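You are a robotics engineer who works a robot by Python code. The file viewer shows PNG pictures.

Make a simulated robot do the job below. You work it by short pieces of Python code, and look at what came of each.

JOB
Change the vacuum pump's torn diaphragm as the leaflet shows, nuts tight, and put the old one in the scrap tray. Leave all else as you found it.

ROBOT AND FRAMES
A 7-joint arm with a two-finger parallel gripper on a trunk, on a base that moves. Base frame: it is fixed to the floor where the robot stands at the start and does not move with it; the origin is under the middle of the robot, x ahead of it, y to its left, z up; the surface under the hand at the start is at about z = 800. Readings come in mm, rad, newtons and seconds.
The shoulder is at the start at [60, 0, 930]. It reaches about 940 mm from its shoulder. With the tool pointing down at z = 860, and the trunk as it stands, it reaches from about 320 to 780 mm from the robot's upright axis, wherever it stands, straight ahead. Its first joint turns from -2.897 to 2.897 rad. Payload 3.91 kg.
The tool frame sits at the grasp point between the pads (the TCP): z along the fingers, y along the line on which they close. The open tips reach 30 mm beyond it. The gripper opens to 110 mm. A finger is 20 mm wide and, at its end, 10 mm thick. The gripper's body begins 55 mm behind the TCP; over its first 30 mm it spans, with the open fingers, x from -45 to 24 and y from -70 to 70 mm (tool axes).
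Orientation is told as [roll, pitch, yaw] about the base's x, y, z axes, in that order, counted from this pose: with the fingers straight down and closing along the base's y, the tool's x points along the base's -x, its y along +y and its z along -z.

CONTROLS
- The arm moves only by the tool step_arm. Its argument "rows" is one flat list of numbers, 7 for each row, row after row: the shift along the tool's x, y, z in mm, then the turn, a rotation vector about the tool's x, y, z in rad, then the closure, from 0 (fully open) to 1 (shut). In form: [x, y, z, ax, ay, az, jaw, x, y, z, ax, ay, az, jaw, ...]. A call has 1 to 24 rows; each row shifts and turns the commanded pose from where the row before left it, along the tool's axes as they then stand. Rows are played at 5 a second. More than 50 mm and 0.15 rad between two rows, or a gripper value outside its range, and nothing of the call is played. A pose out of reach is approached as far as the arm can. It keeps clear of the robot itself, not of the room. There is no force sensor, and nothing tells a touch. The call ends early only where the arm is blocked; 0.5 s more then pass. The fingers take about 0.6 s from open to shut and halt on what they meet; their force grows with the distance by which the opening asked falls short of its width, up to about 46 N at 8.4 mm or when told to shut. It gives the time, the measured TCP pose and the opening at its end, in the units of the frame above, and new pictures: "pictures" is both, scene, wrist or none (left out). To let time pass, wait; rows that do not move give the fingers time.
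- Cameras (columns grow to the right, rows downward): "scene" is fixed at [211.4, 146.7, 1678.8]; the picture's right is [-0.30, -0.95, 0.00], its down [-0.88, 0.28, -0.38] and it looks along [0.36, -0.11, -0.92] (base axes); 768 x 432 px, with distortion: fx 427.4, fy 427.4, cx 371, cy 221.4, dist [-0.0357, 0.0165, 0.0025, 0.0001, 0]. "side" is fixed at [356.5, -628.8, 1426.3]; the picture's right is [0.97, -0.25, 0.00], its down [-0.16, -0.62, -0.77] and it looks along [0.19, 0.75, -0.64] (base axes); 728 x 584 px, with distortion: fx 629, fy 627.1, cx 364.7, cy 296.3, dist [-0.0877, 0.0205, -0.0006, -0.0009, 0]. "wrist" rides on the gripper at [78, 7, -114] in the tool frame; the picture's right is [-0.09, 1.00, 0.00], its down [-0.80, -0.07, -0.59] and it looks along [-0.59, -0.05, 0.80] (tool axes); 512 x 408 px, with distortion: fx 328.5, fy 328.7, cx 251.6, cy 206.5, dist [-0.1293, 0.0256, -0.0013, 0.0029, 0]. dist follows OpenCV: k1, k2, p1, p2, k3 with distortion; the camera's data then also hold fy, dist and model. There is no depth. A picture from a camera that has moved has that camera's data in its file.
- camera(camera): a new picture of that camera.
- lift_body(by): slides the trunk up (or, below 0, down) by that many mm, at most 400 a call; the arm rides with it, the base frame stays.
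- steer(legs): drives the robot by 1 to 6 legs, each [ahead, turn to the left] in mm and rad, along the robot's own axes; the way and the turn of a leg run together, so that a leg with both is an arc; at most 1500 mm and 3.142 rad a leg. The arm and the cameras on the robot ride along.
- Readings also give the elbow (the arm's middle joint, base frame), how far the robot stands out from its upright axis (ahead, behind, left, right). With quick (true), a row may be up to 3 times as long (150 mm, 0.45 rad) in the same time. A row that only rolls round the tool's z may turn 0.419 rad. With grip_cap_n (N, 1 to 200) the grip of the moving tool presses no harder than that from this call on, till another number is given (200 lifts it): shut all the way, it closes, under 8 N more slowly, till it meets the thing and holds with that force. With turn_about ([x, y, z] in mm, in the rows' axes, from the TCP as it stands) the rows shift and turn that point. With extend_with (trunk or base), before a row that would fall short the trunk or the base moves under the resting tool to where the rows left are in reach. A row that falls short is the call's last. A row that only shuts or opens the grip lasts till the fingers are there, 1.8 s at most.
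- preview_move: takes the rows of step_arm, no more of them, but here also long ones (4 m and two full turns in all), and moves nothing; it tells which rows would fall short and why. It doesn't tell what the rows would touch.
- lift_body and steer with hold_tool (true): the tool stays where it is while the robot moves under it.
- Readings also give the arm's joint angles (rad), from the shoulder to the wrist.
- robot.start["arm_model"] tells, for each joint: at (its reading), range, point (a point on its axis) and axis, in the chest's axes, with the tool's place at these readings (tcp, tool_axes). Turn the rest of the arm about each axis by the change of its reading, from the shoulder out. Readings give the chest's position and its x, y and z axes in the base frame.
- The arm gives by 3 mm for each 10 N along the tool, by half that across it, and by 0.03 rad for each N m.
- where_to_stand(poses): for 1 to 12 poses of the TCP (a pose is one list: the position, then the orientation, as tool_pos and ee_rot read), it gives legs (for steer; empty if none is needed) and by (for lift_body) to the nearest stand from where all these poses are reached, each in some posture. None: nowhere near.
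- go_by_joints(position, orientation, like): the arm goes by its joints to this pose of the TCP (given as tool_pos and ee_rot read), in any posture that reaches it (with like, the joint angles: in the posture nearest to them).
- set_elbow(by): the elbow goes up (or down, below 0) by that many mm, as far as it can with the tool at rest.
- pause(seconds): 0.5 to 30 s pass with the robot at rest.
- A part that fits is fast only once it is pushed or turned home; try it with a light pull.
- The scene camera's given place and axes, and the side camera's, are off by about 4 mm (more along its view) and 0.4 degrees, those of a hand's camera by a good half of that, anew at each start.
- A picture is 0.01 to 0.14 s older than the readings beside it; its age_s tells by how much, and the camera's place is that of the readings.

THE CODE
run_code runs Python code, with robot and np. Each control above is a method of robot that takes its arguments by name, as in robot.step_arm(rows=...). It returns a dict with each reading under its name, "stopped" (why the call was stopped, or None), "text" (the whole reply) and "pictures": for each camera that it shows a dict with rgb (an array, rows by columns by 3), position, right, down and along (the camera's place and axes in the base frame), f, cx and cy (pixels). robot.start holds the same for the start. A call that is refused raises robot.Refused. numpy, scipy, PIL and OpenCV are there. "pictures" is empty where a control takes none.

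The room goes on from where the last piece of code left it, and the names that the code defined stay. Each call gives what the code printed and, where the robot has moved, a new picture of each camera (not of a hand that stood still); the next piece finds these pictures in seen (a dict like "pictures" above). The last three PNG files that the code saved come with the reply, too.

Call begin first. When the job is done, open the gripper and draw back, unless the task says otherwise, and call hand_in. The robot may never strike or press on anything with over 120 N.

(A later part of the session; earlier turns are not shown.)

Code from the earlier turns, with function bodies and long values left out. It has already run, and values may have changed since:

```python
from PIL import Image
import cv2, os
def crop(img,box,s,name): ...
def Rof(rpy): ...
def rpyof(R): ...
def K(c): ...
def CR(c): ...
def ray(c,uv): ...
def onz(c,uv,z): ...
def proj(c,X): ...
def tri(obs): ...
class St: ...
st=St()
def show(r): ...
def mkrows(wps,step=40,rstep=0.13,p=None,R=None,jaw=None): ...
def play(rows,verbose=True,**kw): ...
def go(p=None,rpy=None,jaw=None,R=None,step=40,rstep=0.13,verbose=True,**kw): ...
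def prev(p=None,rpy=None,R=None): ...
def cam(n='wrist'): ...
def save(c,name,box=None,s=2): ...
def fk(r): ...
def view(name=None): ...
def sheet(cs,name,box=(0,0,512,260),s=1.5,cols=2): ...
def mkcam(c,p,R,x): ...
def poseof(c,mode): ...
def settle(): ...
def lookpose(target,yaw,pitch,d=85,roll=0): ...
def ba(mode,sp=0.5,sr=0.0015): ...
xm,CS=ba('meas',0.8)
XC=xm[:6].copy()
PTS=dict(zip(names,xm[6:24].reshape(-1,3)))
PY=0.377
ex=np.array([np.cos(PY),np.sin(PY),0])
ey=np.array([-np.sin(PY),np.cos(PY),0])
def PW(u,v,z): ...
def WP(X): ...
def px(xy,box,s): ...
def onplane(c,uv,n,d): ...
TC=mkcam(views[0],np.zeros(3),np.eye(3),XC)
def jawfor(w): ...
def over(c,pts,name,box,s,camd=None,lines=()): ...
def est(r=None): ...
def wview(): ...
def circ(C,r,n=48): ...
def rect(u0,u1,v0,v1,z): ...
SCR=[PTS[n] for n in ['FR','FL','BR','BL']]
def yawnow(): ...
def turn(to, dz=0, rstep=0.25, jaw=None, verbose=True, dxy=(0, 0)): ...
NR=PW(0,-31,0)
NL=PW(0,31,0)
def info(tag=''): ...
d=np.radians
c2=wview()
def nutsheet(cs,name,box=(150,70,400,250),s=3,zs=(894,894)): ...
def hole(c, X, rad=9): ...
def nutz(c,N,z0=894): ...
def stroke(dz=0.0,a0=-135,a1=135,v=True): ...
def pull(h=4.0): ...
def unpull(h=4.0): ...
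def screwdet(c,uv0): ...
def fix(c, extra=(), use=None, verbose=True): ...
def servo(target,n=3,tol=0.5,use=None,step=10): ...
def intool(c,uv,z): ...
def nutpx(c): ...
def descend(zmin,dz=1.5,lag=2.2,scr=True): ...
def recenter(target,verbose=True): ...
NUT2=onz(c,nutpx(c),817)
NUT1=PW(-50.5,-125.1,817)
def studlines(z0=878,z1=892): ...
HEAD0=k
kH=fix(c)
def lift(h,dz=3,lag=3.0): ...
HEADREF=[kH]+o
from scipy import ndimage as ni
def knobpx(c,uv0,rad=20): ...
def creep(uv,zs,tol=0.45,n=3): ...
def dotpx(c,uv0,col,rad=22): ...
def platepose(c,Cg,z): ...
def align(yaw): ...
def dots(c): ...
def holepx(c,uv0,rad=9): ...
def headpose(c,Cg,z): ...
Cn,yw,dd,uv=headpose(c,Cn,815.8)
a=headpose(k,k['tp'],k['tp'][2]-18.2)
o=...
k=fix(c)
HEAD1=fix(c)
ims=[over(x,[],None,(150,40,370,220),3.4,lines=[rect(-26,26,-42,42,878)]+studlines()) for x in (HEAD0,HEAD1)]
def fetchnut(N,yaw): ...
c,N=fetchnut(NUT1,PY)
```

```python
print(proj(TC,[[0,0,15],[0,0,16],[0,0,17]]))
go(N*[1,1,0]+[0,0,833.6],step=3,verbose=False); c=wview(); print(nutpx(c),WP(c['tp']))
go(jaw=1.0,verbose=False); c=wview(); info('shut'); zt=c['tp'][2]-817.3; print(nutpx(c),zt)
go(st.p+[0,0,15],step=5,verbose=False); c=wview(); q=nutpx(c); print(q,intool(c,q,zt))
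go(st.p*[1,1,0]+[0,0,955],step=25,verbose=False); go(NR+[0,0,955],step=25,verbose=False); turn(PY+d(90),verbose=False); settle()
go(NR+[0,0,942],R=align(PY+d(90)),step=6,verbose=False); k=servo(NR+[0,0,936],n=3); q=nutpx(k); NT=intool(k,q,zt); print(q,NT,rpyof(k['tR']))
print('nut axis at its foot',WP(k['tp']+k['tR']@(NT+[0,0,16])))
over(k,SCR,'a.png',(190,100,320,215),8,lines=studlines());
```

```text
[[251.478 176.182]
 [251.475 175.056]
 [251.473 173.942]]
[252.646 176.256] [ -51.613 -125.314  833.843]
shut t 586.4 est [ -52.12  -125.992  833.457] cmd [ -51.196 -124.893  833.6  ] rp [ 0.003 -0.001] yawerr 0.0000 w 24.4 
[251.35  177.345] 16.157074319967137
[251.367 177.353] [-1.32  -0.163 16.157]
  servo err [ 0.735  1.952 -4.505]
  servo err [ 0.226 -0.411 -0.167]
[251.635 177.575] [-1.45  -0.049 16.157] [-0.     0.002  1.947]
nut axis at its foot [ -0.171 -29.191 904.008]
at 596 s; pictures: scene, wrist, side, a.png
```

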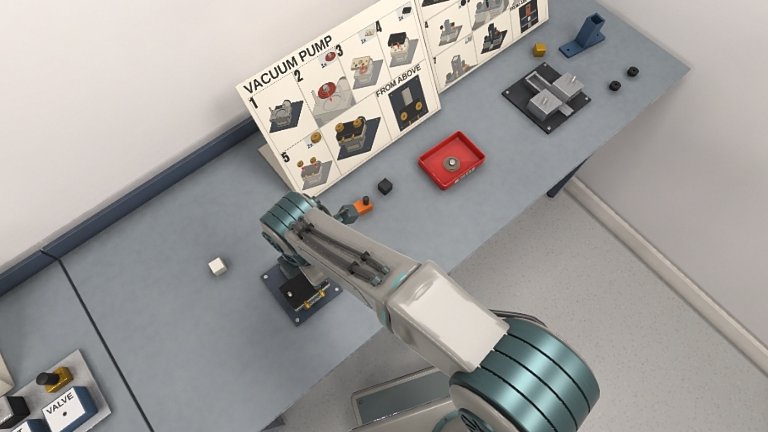

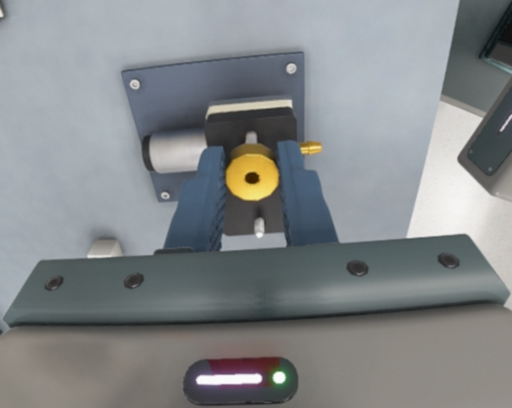

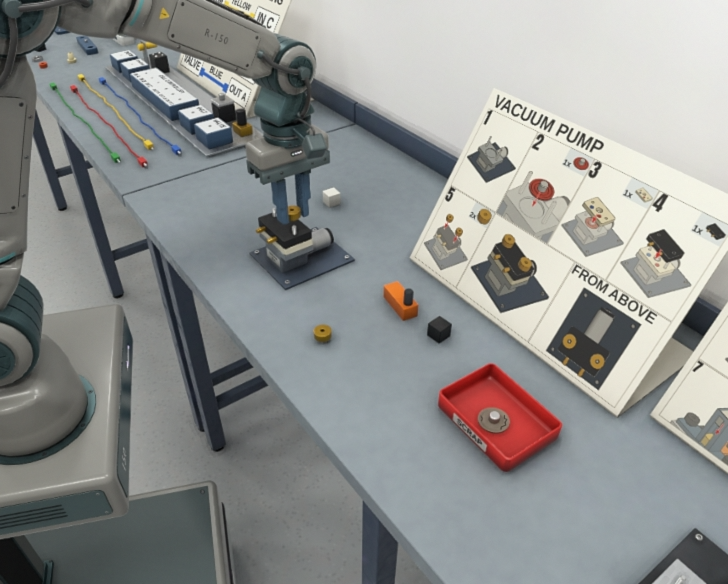

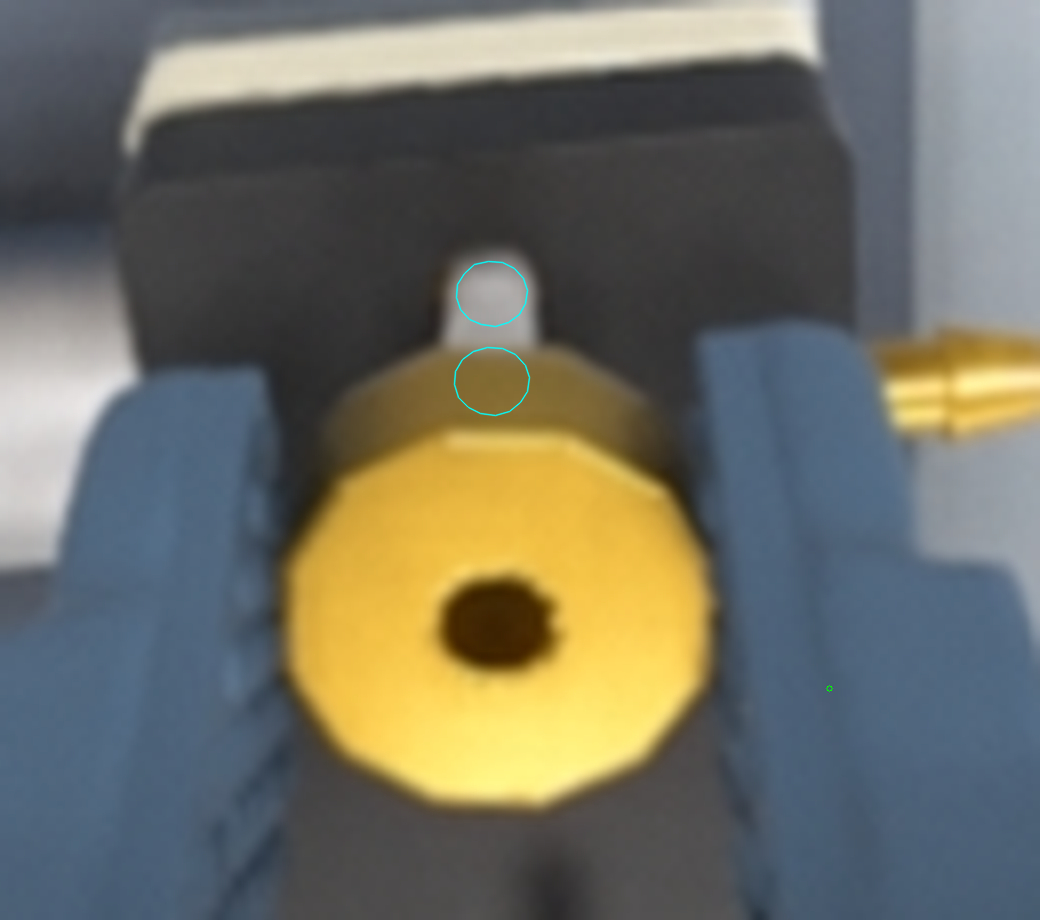

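```python
o=creep((0.0,-32.35),[930,926.5],tol=0.45,n=3)
o=descend(909,dz=1.3,lag=1.6)
print([nutpx(x) for x in o[-3:]])
sheet([o[0],o[-1]],'a.png',box=(190,100,320,215),s=5.5)
```

```text
z 930.0 tool [ -0.262 -32.614 930.897] rpy [-0.001  0.002  1.947] w 24.4
z 926.5 tool [  0.734 -31.646 925.673] rpy [-0.001  0.002  1.947] w 24.4
z 926.5 tool [  0.169 -32.374 926.611] rpy [-0.001  0.002  1.947] w 24.4
cmd 925.3 est 925.6 fix [  0.269 -32.238 925.148] rp [-0.001  0.001] w 24.4
cmd 924.0 est 923.6 fix [  0.44  -32.14  923.331] rp [-0.001  0.001] w 24.4
cmd 922.7 est 922.5 fix [  0.438 -32.161 922.122] rp [-0.     0.002] w 24.4
cmd 921.4 est 921.4 fix [  0.399 -32.035 920.722] rp [0.    0.002] w 24.4
cmd 920.1 est 919.2 fix [  0.347 -32.15  918.947] rp [-0.     0.002] w 24.4
cmd 918.8 est 917.3 fix [ -0.253 -32.742 917.293] rp [-0.002  0.002] w 24.4
cmd 917.5 est 917.0 fix [ -0.302 -32.654 916.312] rp [-0.002  0.002] w 24.4
cmd 916.2 est 916.7 fix [ -0.093 -32.584 915.956] rp [-0.002  0.002] w 24.4
cmd 914.9 est 915.3 fix [ -0.021 -32.529 914.809] rp [0.001 0.001] w 24.4
cmd 913.6 est 915.4 fix [  0.01  -32.56  914.797] rp [0.001 0.001] w 24.4
cmd 912.3 est 915.6 fix [ -0.073 -32.494 914.907] rp [0.    0.002] w 24.4
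[array([251.591, 177.374]), array([251.569, 177.394]), array([251.561, 177.364])]
at 610 s; pictures: scene, wrist, side, a.png
```

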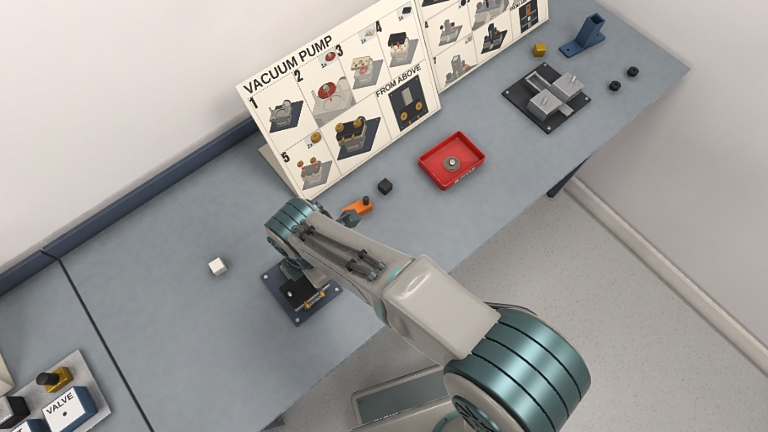

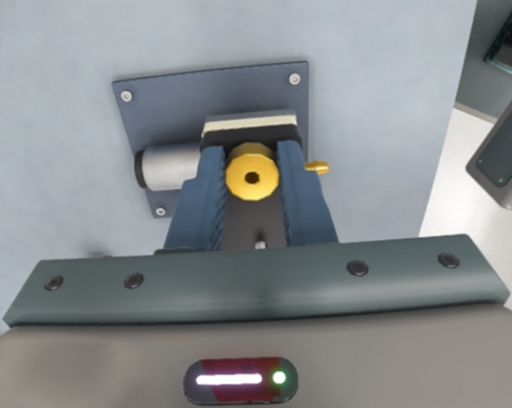

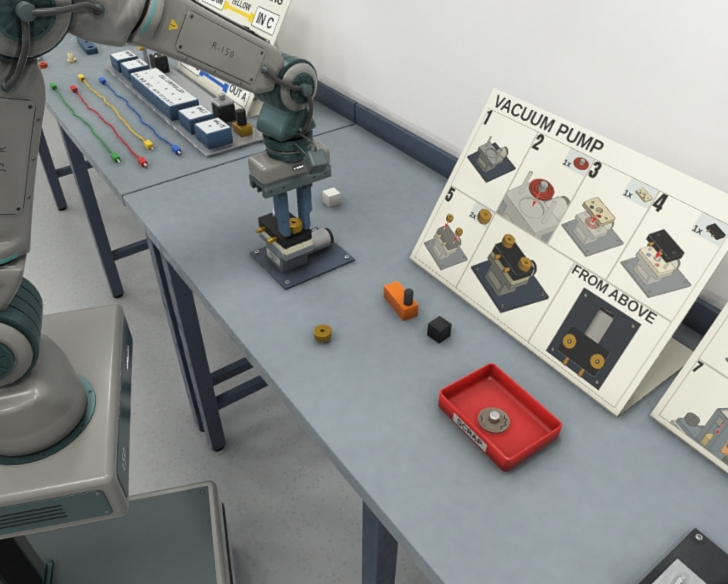

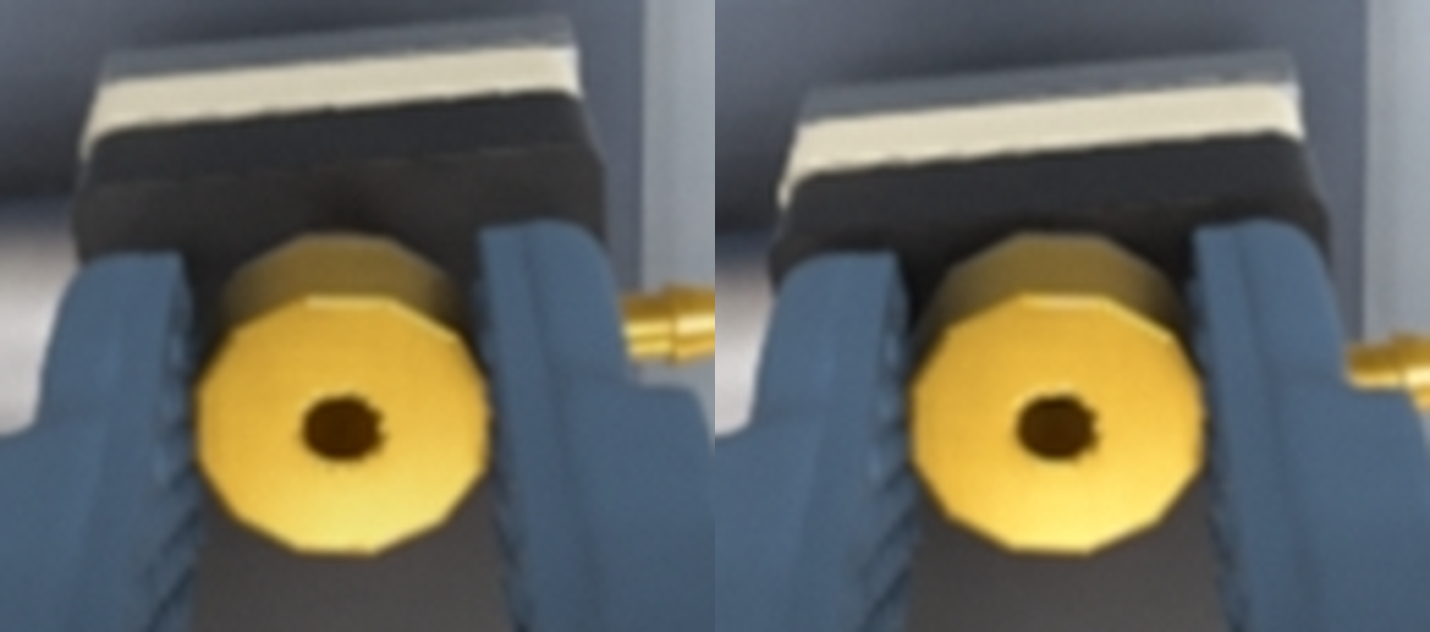

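```python
def turnabout(to,off,dz=0,rstep=0.2):
    n=max(1,int(np.ceil(abs(to-st.yaw)/rstep))); y0=st.yaw; off=np.array([off[0],off[1],0.]); piv=st.p+Rof([0,0,y0])@off; wps=[]
    for i in range(n):
        R=Rof([0,0,y0+(to-y0)*(i+1)/n]); wps.append((piv-R@off+[0,0,dz*(i+1)/n],R,None))
    r=play(mkrows(wps,40,0.42),False); st.yaw=to
    if r['stopped']:
        y=r['ee_rot'][2]; st.yaw=y+2*np.pi*round(((y0+to)/2-y)/(2*np.pi))
    return r
go(st.p+[0,0,0.8],verbose=False)
for a in (15,-60,-135):
    turnabout(PY+d(a),NT,dz=-0.2,rstep=0.12); c=wview(); k=fix(c,verbose=False); info('turn'); print('    ',WP(k['tp']),nutpx(c))
g=pull(5); print('rise',g); info(); unpull(3)
```

```text
turn t 613.0 est [ -1.595 -30.747 915.138] cmd [ -1.196 -31.252 912.911] rp [ 0.001 -0.002] yawerr 0.0030 w 24.4 
     [ -1.351 -31.113 914.274] [251.337 177.173]
turn t 616.0 est [ -0.431 -28.364 915.171] cmd [ -0.465 -29.643 912.711] rp [0.001 0.001] yawerr 0.0052 w 24.4 
     [ -0.464 -29.63  914.377] [251.361 176.801]
turn t 619.0 est [  1.112 -29.282 914.669] cmd [  1.278 -29.933 912.511] rp [0.001 0.002] yawerr 0.0045 w 24.4 
     [  1.388 -31.741 912.57 ] [237.452 175.244]
rise -0.08170452168110387
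 t 620.3 est [  1.337 -29.591 914.588] cmd [  1.278 -29.933 917.511] rp [ 0. -0.] yawerr 0.0051 w 24.4
at 621 s; pictures: scene, wrist, side
```

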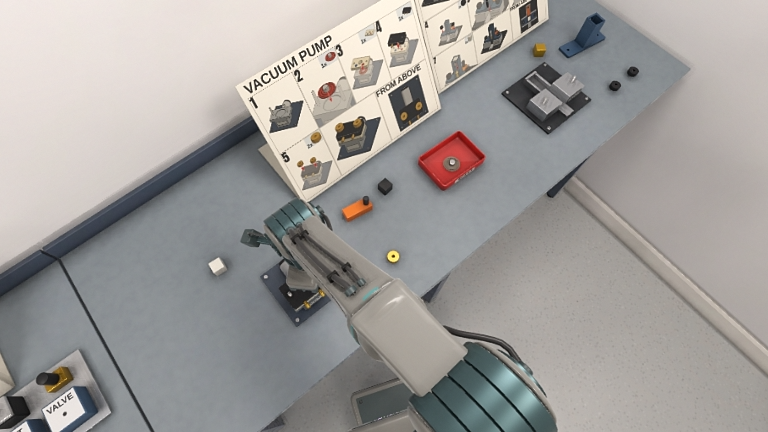

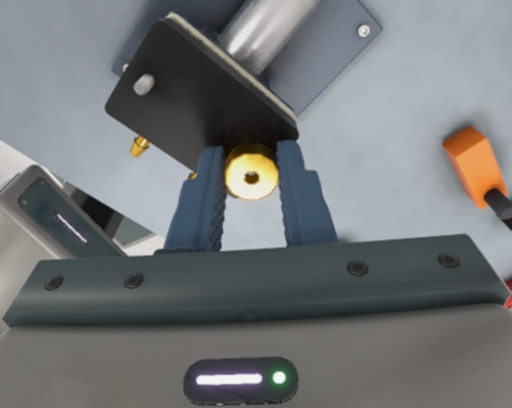

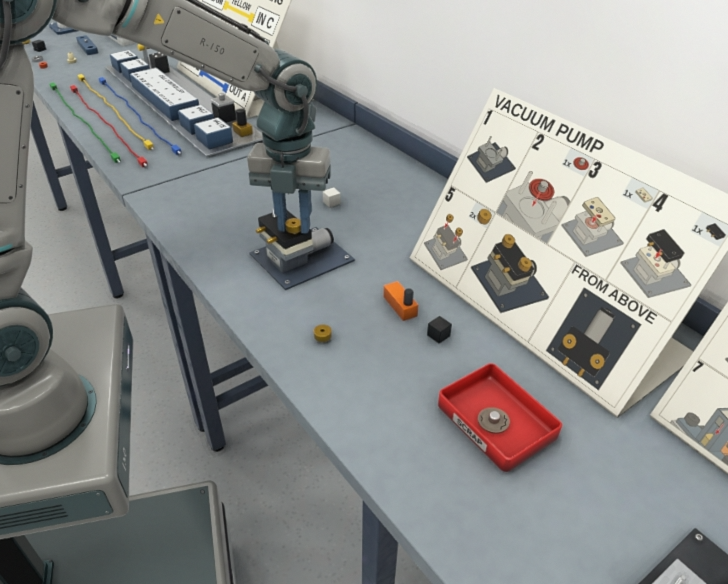

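```python
def yerr(): return ((rpyof(est()[1])[2]-st.yaw)+np.pi)%(2*np.pi)-np.pi
def rundown(N,tot,n):
    for i in range(n):
        go(jaw=jawfor(42),verbose=False); turn(PY+d(135),rstep=0.4,verbose=False); 
        z=914.6-tot/360; k=recenter(N+[0,0,z]); 
        go(jaw=1.0,verbose=False); settle(); y0=yerr()
        for a in (45,-45,-135):
            turn(PY+d(a),dz=-0.25,rstep=0.2,verbose=False); settle(); tot+=90; info(' %d'%tot)
            if yerr()-y0>0.015: print('resistance'); return tot
    return tot
totR=rundown(NR,225,4)
go(jaw=jawfor(42),verbose=False); turn(PY+d(15),rstep=0.4,verbose=False); c=wview(); k=fix(c); st.p=k['tp'].copy(); print(totR,nutz(k,NR,895))
sheet([c2,k],'a.png',box=(200,125,310,210),s=7)
```

```text
recenter [-0.962 -1.209 -1.107]
 315 t 629.7 est [  0.009 -30.205 914.423] cmd [  0.    -31.    913.725] rp [-0.001 -0.001] yawerr -0.0009 w 24.1 
 405 t 632.1 est [ -0.25  -30.328 913.799] cmd [  0.    -31.    913.475] rp [0.001 0.001] yawerr -0.0022 w 24.1 
 495 t 634.6 est [  0.834 -30.385 913.287] cmd [  0.    -31.    913.225] rp [-0.003  0.002] yawerr 0.0003 w 24.1 
   recenter [ 0.618  0.135 -0.236]
 585 t 642.1 est [  1.058 -29.988 913.607] cmd [ -0.618 -31.135 913.211] rp [ 0.004 -0.005] yawerr -0.0048 w 24.1 
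 675 t 644.5 est [  0.744 -30.608 913.068] cmd [ -0.618 -31.135 912.961] rp [-0.     0.004] yawerr -0.0025 w 24.0 
 765 t 647.3 est [  0.537 -30.024 913.201] cmd [ -0.618 -31.135 912.711] rp [0.002 0.003] yawerr 0.0015 w 24.0 
   recenter [ 0.497  0.04  -0.686]
 855 t 656.0 est [  0.893 -30.173 913.161] cmd [ -0.497 -31.04  912.911] rp [-0.002 -0.006] yawerr 0.0001 w 24.4 
 945 t 658.5 est [  0.742 -30.72  912.749] cmd [ -0.497 -31.04  912.661] rp [0.003 0.001] yawerr -0.0024 w 24.4 
 1035 t 661.0 est [  1.136 -29.872 911.978] cmd [ -0.497 -31.04  912.411] rp [-0.001  0.002] yawerr -0.0026 w 24.0 
   recenter [-0.179  1.103 -1.618]
 1125 t 669.8 est [  0.73  -29.568 912.411] cmd [  0.    -31.    911.475] rp [-0.    -0.001] yawerr -0.0018 w 24.6 
 1215 t 672.2 est [  0.474 -29.977 912.407] cmd [  0.    -31.    911.225] rp [0.002 0.001] yawerr -0.0068 w 24.2 
 1305 t 674.8 est [  0.316 -30.26  911.978] cmd [  0.    -31.    910.975] rp [ 0.001 -0.001] yawerr -0.0066 w 24.2 
fix n 3 shift [-0.215  0.419 -1.516] rot [-0.534 -0.188  0.455] res 0.29863340240683556 tool [ -0.653 -30.912 911.934]
1305 (np.float64(894.34), array([ -0.01, -30.95]))
at 678 s; pictures: scene, wrist, side, a.png
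```

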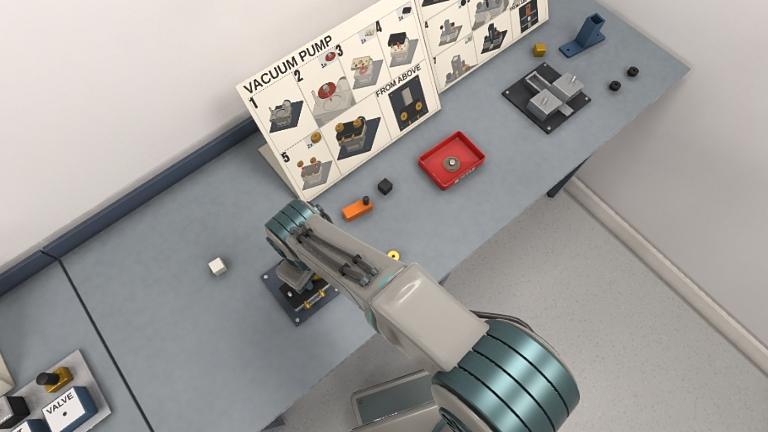

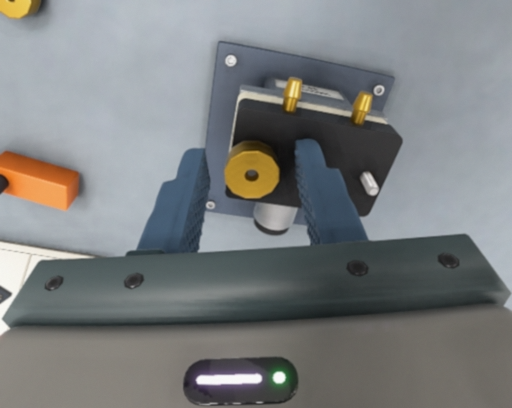

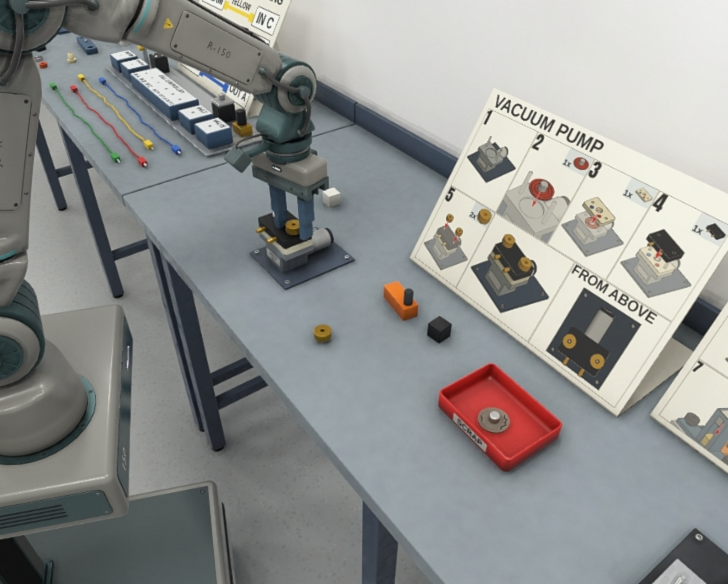

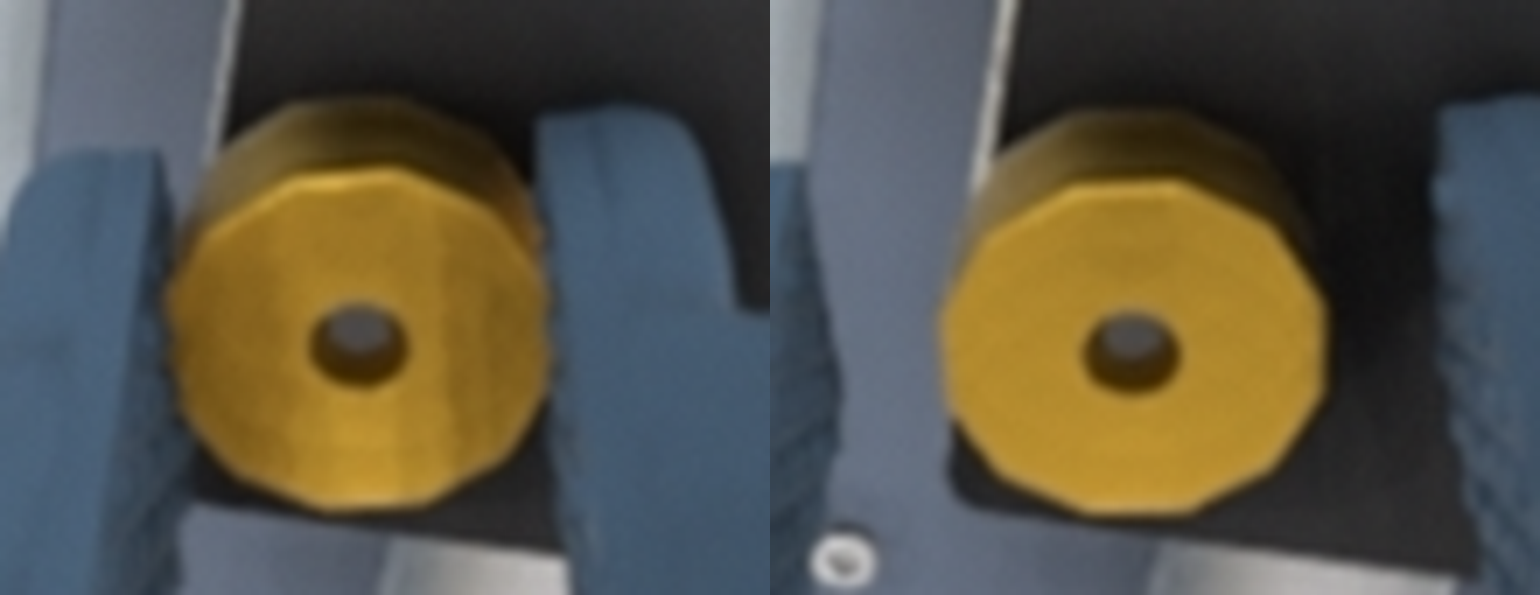

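```python
go(st.p+[0,0,25],step=8,verbose=False); turn(PY,verbose=False)
c,N=fetchnut(NUT2,PY)
def nutphase(c,X):
    # angle of the 12 flats' normals, from the outline of the nut's top face (far half), relative to the tool's yaw
    g=cv2.resize(c['rgb'],None,fx=4,fy=4,interpolation=cv2.INTER_CUBIC).astype(float); g=g[...,0]+g[...,1]*0.5-g[...,2]*1.2
    ang=np.radians(np.arange(0,360,2.0)); rs=np.arange(10.5,15,0.05); out=[]
    for a in ang:
        P_=proj(c,X+np.c_[rs*np.cos(a),rs*np.sin(a),0*rs]); v=ni.map_coordinates(g,[(P_[:,1]+.5)*4-.5,(P_[:,0]+.5)*4-.5],order=1)
        dv=np.abs(np.gradient(ni.gaussian_filter1d(v,3))); w=dv**4; out.append((rs*w).sum()/w.sum())
    out=np.array(out); out=out-ni.uniform_filter1d(out,15,mode='wrap'); out=np.clip(out,-0.4,0.4); z=(out*np.exp(12j*ang)).mean()
    vert=np.angle(z)/12; return np.degrees(((vert+np.pi/12-PY)+np.pi/12)%(np.pi/6)-np.pi/12),abs(z)
print('flat phase',nutphase(c,N),'ref nR tight',nutphase(CS[8],PTS['nR']),nutphase(CS[8],PTS['nL']),'now R',nutphase(k,NR+[0,0,894.5]))
save(c,'b.png',(190,115,320,215),7)
```

```text
nut [ -51.299 -185.767  817.3  ] tool [ -51.18  -183.276  862.269]
nut [ -52.16  -185.841  817.3  ] tool [ -51.593 -186.308  838.003]
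nut [ -52.12  -185.327  817.3  ] tool [ -52.076 -186.568  833.79 ] [-0.002  0.002  0.376] [254.227 174.287]
flat phase (np.float64(1.6160788254307457), np.float64(0.07753626036268903)) ref nR tight (np.float64(14.645070059767436), np.float64(0.07055658549988476)) (np.float64(14.814455071054342), np.float64(0.07438011168740206)) now R (np.float64(12.146294950263426), np.float64(0.07402415461733115))
at 687 s; pictures: scene, wrist, side, b.png
```

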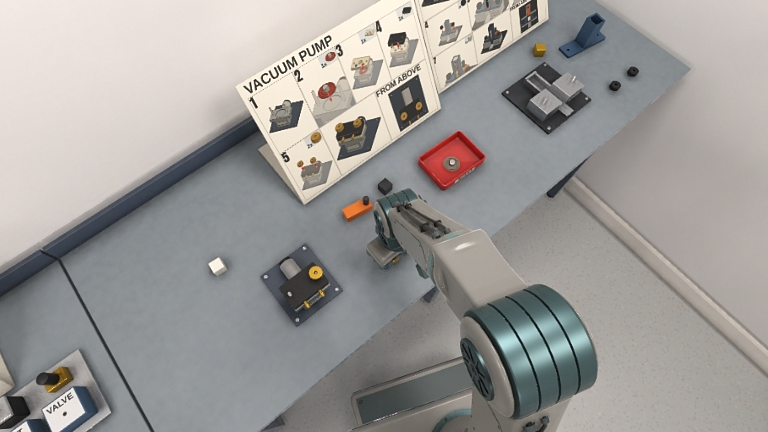

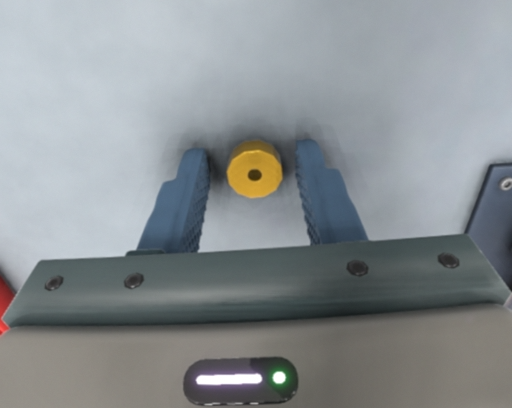

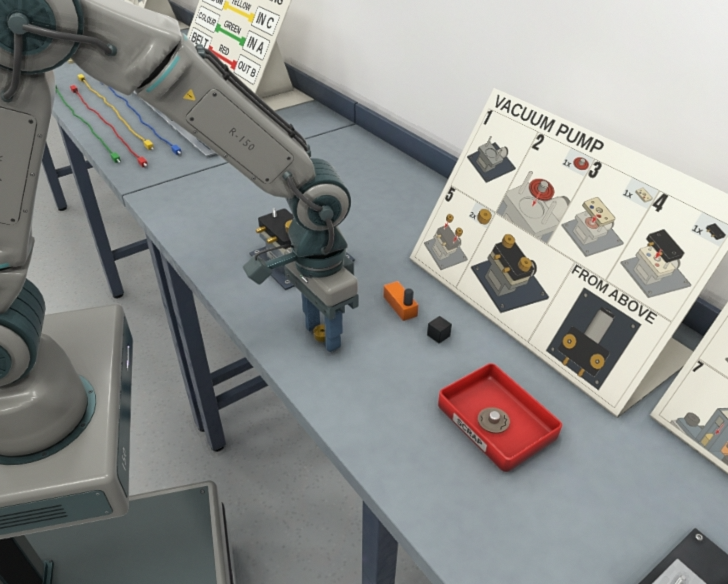

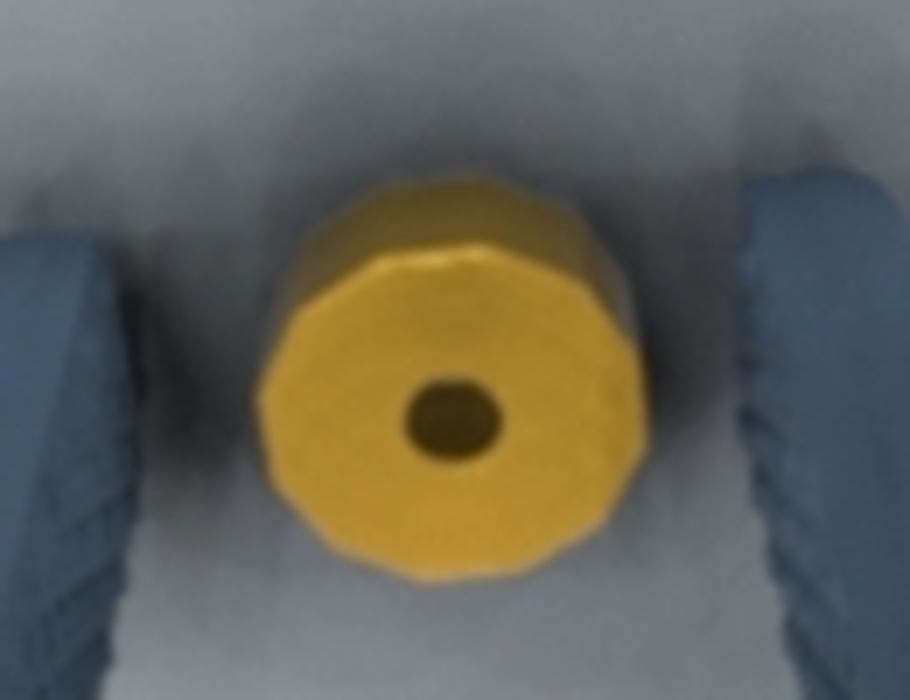

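```python
go(st.p+ey*1.0,step=3,verbose=False); c=wview(); print(nutpx(c),WP(c['tp']))
go(jaw=1.0,verbose=False); c=wview(); info('shut'); zt=c['tp'][2]-817.3; print(nutpx(c),zt)
go(st.p+[0,0,15],step=5,verbose=False); c=wview(); q=nutpx(c); NT=intool(c,q,zt); print(q,NT)
go(st.p*[1,1,0]+[0,0,955],step=25,verbose=False); go(NL+[0,0,955],step=25,verbose=False); turn(PY+d(90),verbose=False); settle()
go(NL+[0,0,942],R=align(PY+d(90)),step=6,verbose=False); k=servo(NL+[0,0,936],n=3); print(nutpx(k),rpyof(k['tR']))
T=WP(NL-k['tR']@(NT*[1,1,0])); print('aim',T)
o=creep(T[:2],[930,926.5],tol=0.45,n=3)
o=descend(909,dz=1.3,lag=1.6)
print([nutpx(x) for x in o[-3:]])
sheet([o[0],o[-1]],'a.png',box=(190,100,320,215),s=5.5)
```

```text
[252.329 173.191] [ -51.338 -186.298  833.696]
shut t 689.3 est [ -50.957 -186.106  833.528] cmd [ -52.076 -185.568  833.79 ] rp [ 0.002 -0.003] yawerr 0.0008 w 24.0 
[250.995 173.3  ] 16.228129953798884
[250.956 173.296] [ 0.82  -0.169 16.228]
  servo err [-0.106 -0.772 -6.639]
  servo err [ 0.361 -0.301 -0.799]
  servo err [-0.137  0.561  1.345]
[251.293 173.65 ] [-0.002  0.004  1.954]
aim [-0.175 31.819 -0.004]
z 930.0 tool [  0.094  32.124 930.7  ] rpy [-0.001  0.004  1.955] w 24.0
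z 926.5 tool [ -0.351  31.531 926.953] rpy [-0.001  0.004  1.954] w 24.0
cmd 925.7 est 925.0 fix [  0.64   31.261 924.999] rp [-0.002  0.004] w 24.0
cmd 924.4 est 924.0 fix [ -0.012  31.129 923.941] rp [-0.002  0.005] w 24.0
cmd 923.1 est 923.3 fix [ -0.116  31.028 923.236] rp [-0.002  0.004] w 24.0
cmd 921.8 est 921.2 fix [  0.344  31.604 921.154] rp [-0.001  0.004] w 24.0
cmd 920.5 est 921.1 fix [ -0.465  31.838 920.94 ] rp [-0.002  0.004] w 24.0
cmd 919.2 est 919.8 fix [ -1.068  31.282 919.681] rp [-0.002  0.004] w 24.0
cmd 917.9 est 917.5 fix [ -1.174  31.167 917.478] rp [-0.003  0.004] w 24.0
cmd 916.6 est 916.2 fix [ -0.597  31.065 916.243] rp [-0.002  0.003] w 24.0
cmd 915.3 est 914.8 fix [  0.015  31.382 914.868] rp [-0.003  0.003] w 24.0
cmd 914.0 est 915.1 fix [ -0.214  31.304 915.145] rp [-0.004  0.003] w 24.0
cmd 912.7 est 915.2 fix [ -0.221  31.277 915.194] rp [-0.004  0.003] w 24.0
[array([251.182, 173.447]), array([251.176, 173.453]), array([251.164, 173.437])]
at 714 s; pictures: scene, wrist, side, a.png
```

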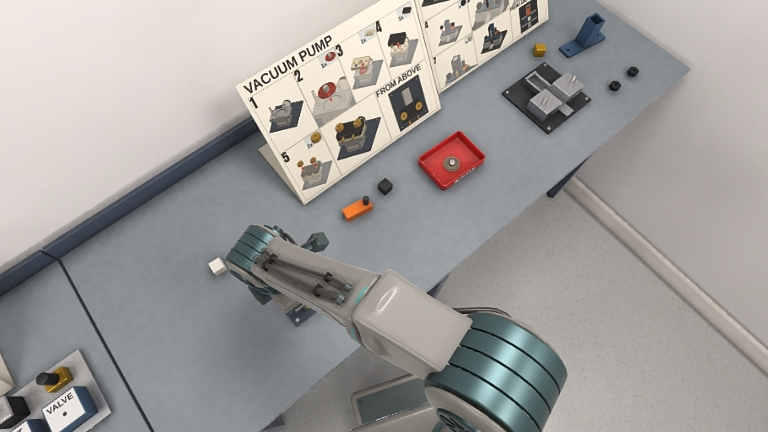

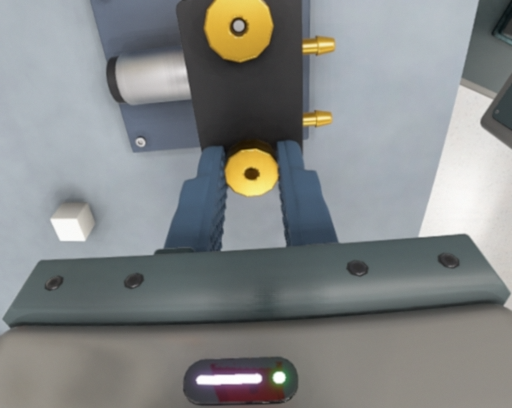

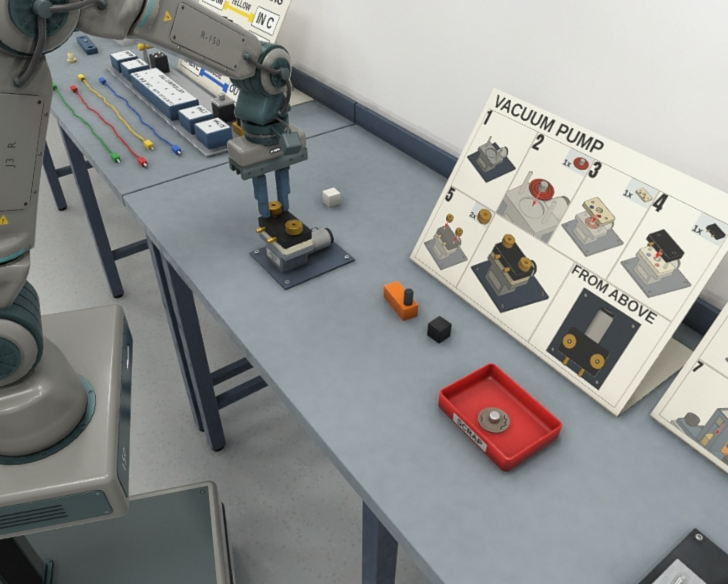

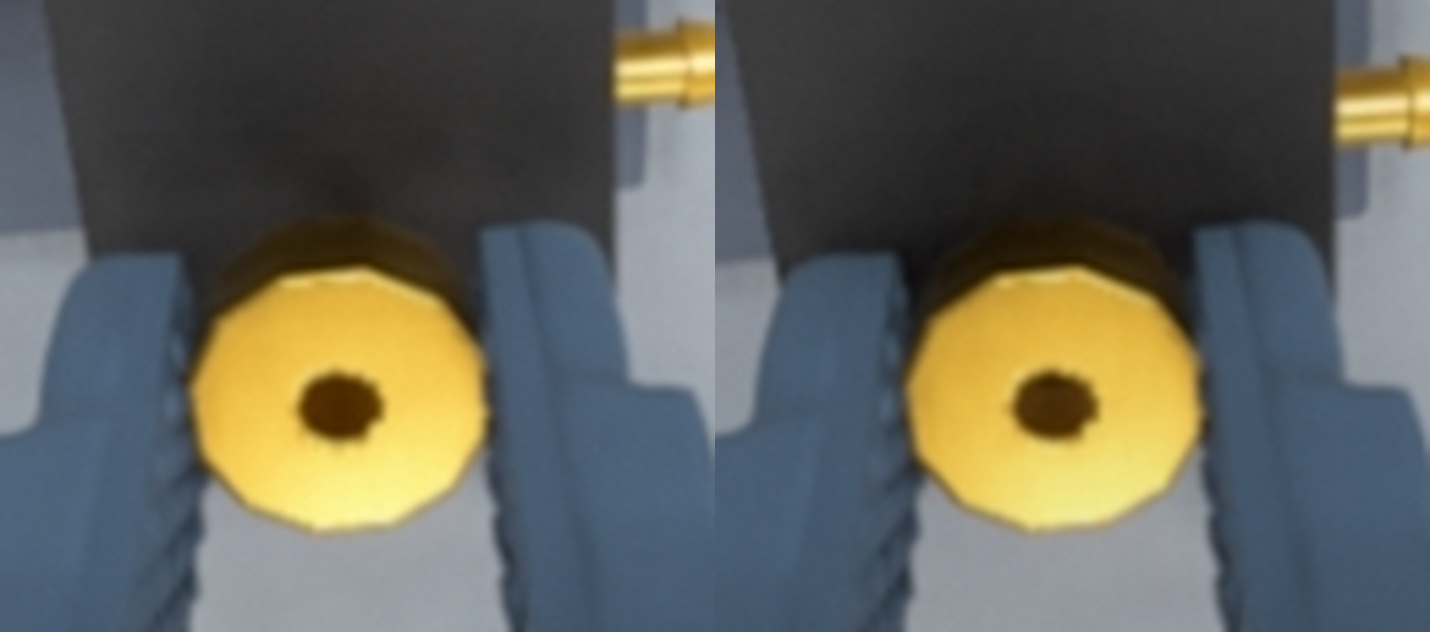

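```python
go(st.p+[0,0,0.6],verbose=False)
for a in (15,-60,-135):
    turnabout(PY+d(a),NT,dz=-0.2,rstep=0.12); settle(); info('turn')
g=pull(5); print('rise',g); info(); unpull(3)
if g<1.5:
    totL=rundown(NL,225,4)
    go(jaw=jawfor(42),verbose=False); turn(PY+d(15),rstep=0.4,verbose=False); c=wview(); k=fix(c); st.p=k['tp'].copy(); print(totL,nutz(k,NL,895),nutphase(k,NL+[0,0,894.5]))
    sheet([c2,k],'a.png',box=(200,125,310,210),s=7)
```

```text
turn t 717.8 est [ -0.002  30.87  914.763] cmd [  0.566  31.086 913.053] rp [-0.002  0.004] yawerr 0.0025 w 24.0 
turn t 720.8 est [ -0.229  30.639 914.731] cmd [  0.375  30.085 912.853] rp [-0.001 -0.   ] yawerr 0.0028 w 24.0 
turn t 723.8 est [ -0.405  30.276 914.361] cmd [ -0.642  30.011 912.653] rp [-0.002 -0.001] yawerr 0.0064 w 24.0 
rise 0.07267775527441245
 t 725.0 est [ -0.143  30.348 914.433] cmd [ -0.642  30.011 917.653] rp [-0.001 -0.004] yawerr 0.0089 w 24.0 
   recenter [ 1.049  1.707 -1.532]
 315 t 734.3 est [  0.785  31.278 913.716] cmd [ -0.     31.    913.725] rp [0.    0.007] yawerr 0.0048 w 24.1 
 405 t 736.9 est [  0.173  31.419 912.813] cmd [ -0.     31.    913.475] rp [-0.003 -0.002] yawerr -0.0031 w 24.1 
 495 t 739.5 est [  0.429  30.713 912.7  ] cmd [ -0.     31.    913.225] rp [ 0.    -0.006] yawerr 0.0045 w 24.1 
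   recenter [-0.093  0.379 -0.38 ]
 585 t 747.1 est [ -0.01   30.804 913.093] cmd [  0.093  30.621 913.355] rp [0.    0.007] yawerr 0.0003 w 24.2 
 675 t 750.1 est [  0.016  31.065 912.952] cmd [  0.093  30.621 913.105] rp [-0.005  0.001] yawerr 0.0038 w 24.2 
 765 t 752.6 est [  0.516  30.73  913.398] cmd [  0.093  30.621 912.855] rp [-0.002 -0.004] yawerr 0.0053 w 24.2 
   recenter [ 0.486  1.209 -0.946]
 855 t 761.2 est [ -0.012  29.889 912.984] cmd [ -0.     31.    912.225] rp [0.002 0.005] yawerr -0.0028 w 24.5 
 945 t 763.6 est [  0.208  31.678 912.799] cmd [ -0.     31.    911.975] rp [-0.004 -0.   ] yawerr 0.0019 w 24.5 
 1035 t 766.0 est [  0.722  31.483 912.418] cmd [ -0.     31.    911.725] rp [-0.002 -0.006] yawerr -0.0006 w 24.5 
   recenter [-0.264 -0.552 -2.042]
 1125 t 774.1 est [  0.472  30.736 911.172] cmd [ -0.     31.    911.475] rp [-0.002  0.004] yawerr -0.0007 w 24.0 
 1215 t 776.5 est [  0.115  30.931 910.206] cmd [ -0.     31.    911.225] rp [-0.002  0.   ] yawerr -0.0002 w 24.0 
 1305 t 778.9 est [ -0.108  31.118 909.944] cmd [ -0.     31.    910.975] rp [-0.001 -0.   ] yawerr 0.0040 w 24.0 
fix n 4 shift [-0.224 -0.02   0.106] rot [ 0.009 -0.558  0.263] res 0.22904373741712902 tool [ -0.508  31.82  911.452]
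1305 (np.float64(894.05), array([-0.  , 31.01])) (np.float64(-14.925790556591236), np.float64(0.0757132042569149))
at 782 s; pictures: scene, wrist, side, a.png
```

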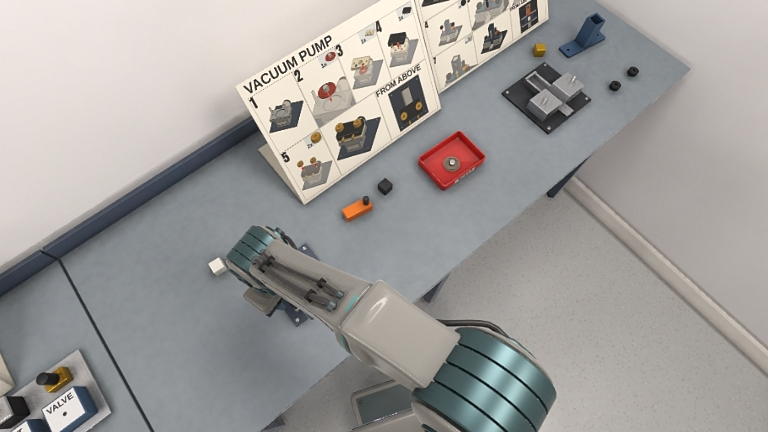

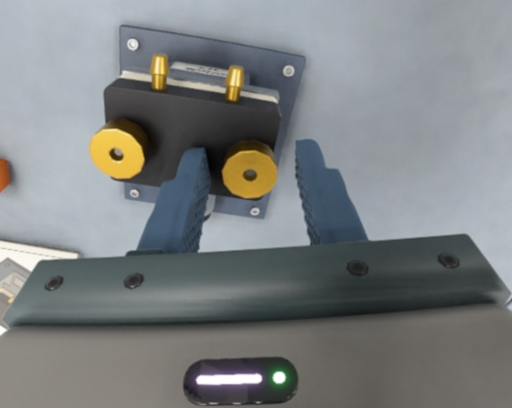

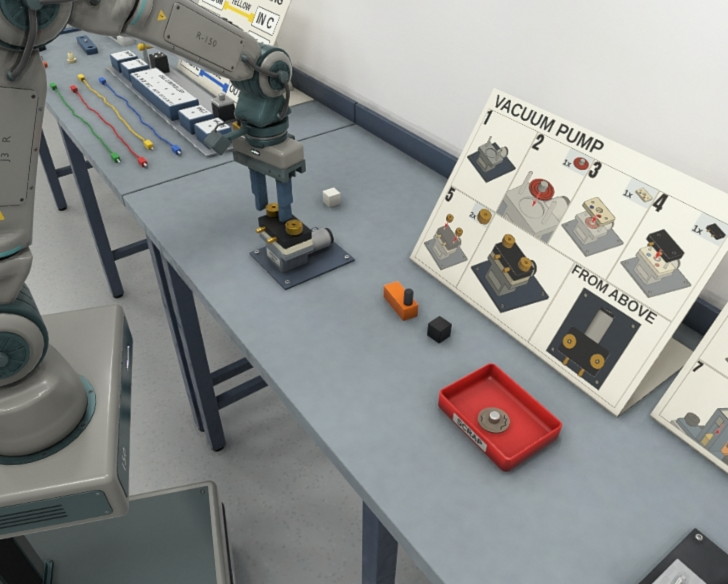

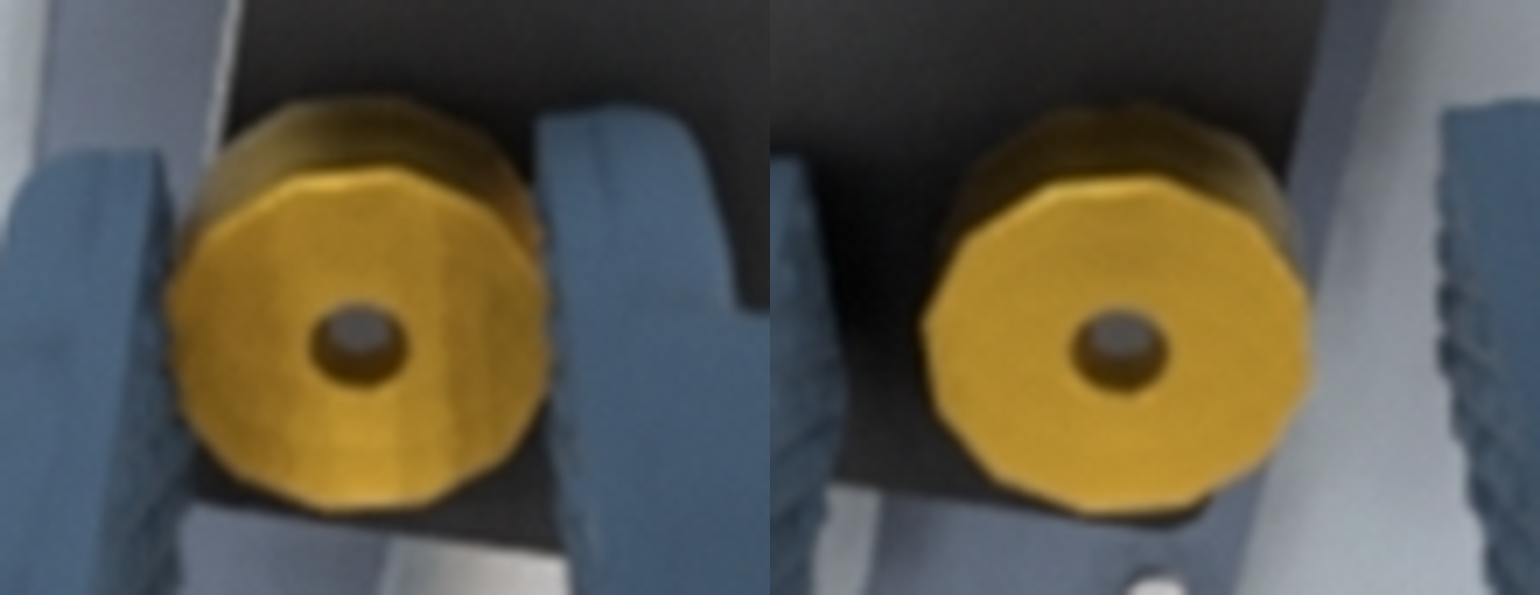

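```python
def relphase(c,zt):
    k_=dict(TC); k_['rgb']=c['rgb']; Rm=Rof([0,0,PY]); k_=mkcam(c,np.zeros(3),Rm,XC)
    q=c.get('q0'); X=onz(k_,q,-zt); return nutphase(k_,X)[0]
def tighten(N,a0=135,stepd=10,lagmax=0.02,amin=-140):
    turn(PY+d(a0),rstep=0.4,verbose=False); recenter(N+[0,0,911]); settle(); y0=yerr()
    go(jaw=1.0,verbose=False); settle(); out=[]; a=a0; q0=None; slow=False
    while a-stepd>=amin:
        s=2.0 if slow else stepd
        a-=s; turn(PY+d(a),rstep=0.06,verbose=False); c=wview()
        if q0 is None: q0=proj(TC,[0,0,17])[0]; q=nutpx(c); q0=q if np.linalg.norm(q-q0)<5 else q0
        c['q0']=q0; lag=yerr()-y0; out.append(c)
        print('a %.0f lag %.4f w %.1f phase %.1f'%(a,lag,c['r']['width'],relphase(c,17)),WP(c['tp']),c['r']['stopped'] or '')
        if lag>0.012: slow=True
        if lag>lagmax or (len(out)>2 and abs(((relphase(c,17)-relphase(out[0],17))+15)%30-15)>4): break
    return out
oL=tighten(NL,a0=105,stepd=7.5)
sheet([oL[0],oL[-1]],'a.png',box=(200,125,310,210),s=7)
```

```text
recenter [-0.256 -0.777 -0.71 ]
a 98 lag 0.0011 w 24.3 phase -0.4 [  0.264  30.883 910.555] 
a 90 lag -0.0052 w 24.3 phase -0.4 [  0.548  31.032 910.862] 
a 82 lag -0.0003 w 24.3 phase -0.4 [  0.472  31.01  910.67 ] 
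a 75 lag -0.0008 w 24.3 phase -0.7 [  0.57   30.928 910.581] 
a 68 lag -0.0001 w 24.3 phase -0.5 [  0.658  31.154 910.79 ] 
a 60 lag -0.0001 w 24.3 phase -1.2 [  0.523  30.994 910.71 ] 
a 52 lag 0.0003 w 24.3 phase -0.4 [  0.706  30.776 910.628] 
a 45 lag -0.0013 w 24.3 phase -0.4 [  0.698  30.804 910.403] 
a 38 lag -0.0012 w 24.3 phase -1.1 [  0.597  30.698 910.593] 
a 30 lag 0.0036 w 24.3 phase -0.8 [  0.523  30.699 910.241] 
a 22 lag -0.0027 w 24.3 phase -1.0 [  0.715  30.676 910.473] 
a 15 lag -0.0006 w 24.3 phase -0.8 [  0.578  30.775 910.245] 
a 8 lag -0.0006 w 24.3 phase -0.5 [  0.625  30.683 910.399] 
a 0 lag 0.0014 w 24.3 phase -0.6 [  0.525  30.719 910.577] 
a -8 lag 0.0028 w 24.3 phase -0.1 [  0.513  30.579 910.389] 
a -15 lag -0.0021 w 24.3 phase -0.1 [  0.574  30.527 910.378] 
a -22 lag 0.0023 w 24.3 phase -0.4 [  0.88   30.643 910.59 ] 
a -30 lag 0.0007 w 24.3 phase -1.4 [  0.466  30.544 910.237] 
a -38 lag -0.0000 w 24.3 phase -1.1 [  0.754  30.462 910.285] 
a -45 lag 0.0007 w 24.3 phase -1.0 [  0.396  30.461 910.295] 
a -52 lag -0.0053 w 24.3 phase -0.5 [  0.337  30.431 910.196] 
a -60 lag 0.0055 w 24.3 phase -1.4 [  0.564  30.777 910.544] 
a -68 lag -0.0022 w 24.3 phase -0.5 [  0.478  30.458 910.108] 
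a -75 lag -0.0015 w 24.3 phase -0.4 [  0.581  30.425 910.474] 
a -82 lag 0.0029 w 24.3 phase -0.3 [  0.409  30.594 910.077] 
a -90 lag 0.0055 w 24.3 phase 0.0 [  0.41   30.594 910.121] 
a -98 lag 0.0044 w 24.3 phase -0.0 [  0.193  30.466 910.155] 
a -105 lag 0.0056 w 24.3 phase 0.1 [  0.143  30.678 909.784] 
a -112 lag 0.0024 w 24.3 phase 0.1 [  0.424  30.588 910.146] 
a -120 lag 0.0022 w 24.3 phase 0.3 [  0.355  30.43  910.069] 
a -128 lag 0.0065 w 24.3 phase 1.4 [  0.301  30.526 910.426] 
a -135 lag 0.0057 w 24.3 phase 1.3 [  0.395  30.53  910.284]
at 831 s; pictures: scene, wrist, side, a.png
```

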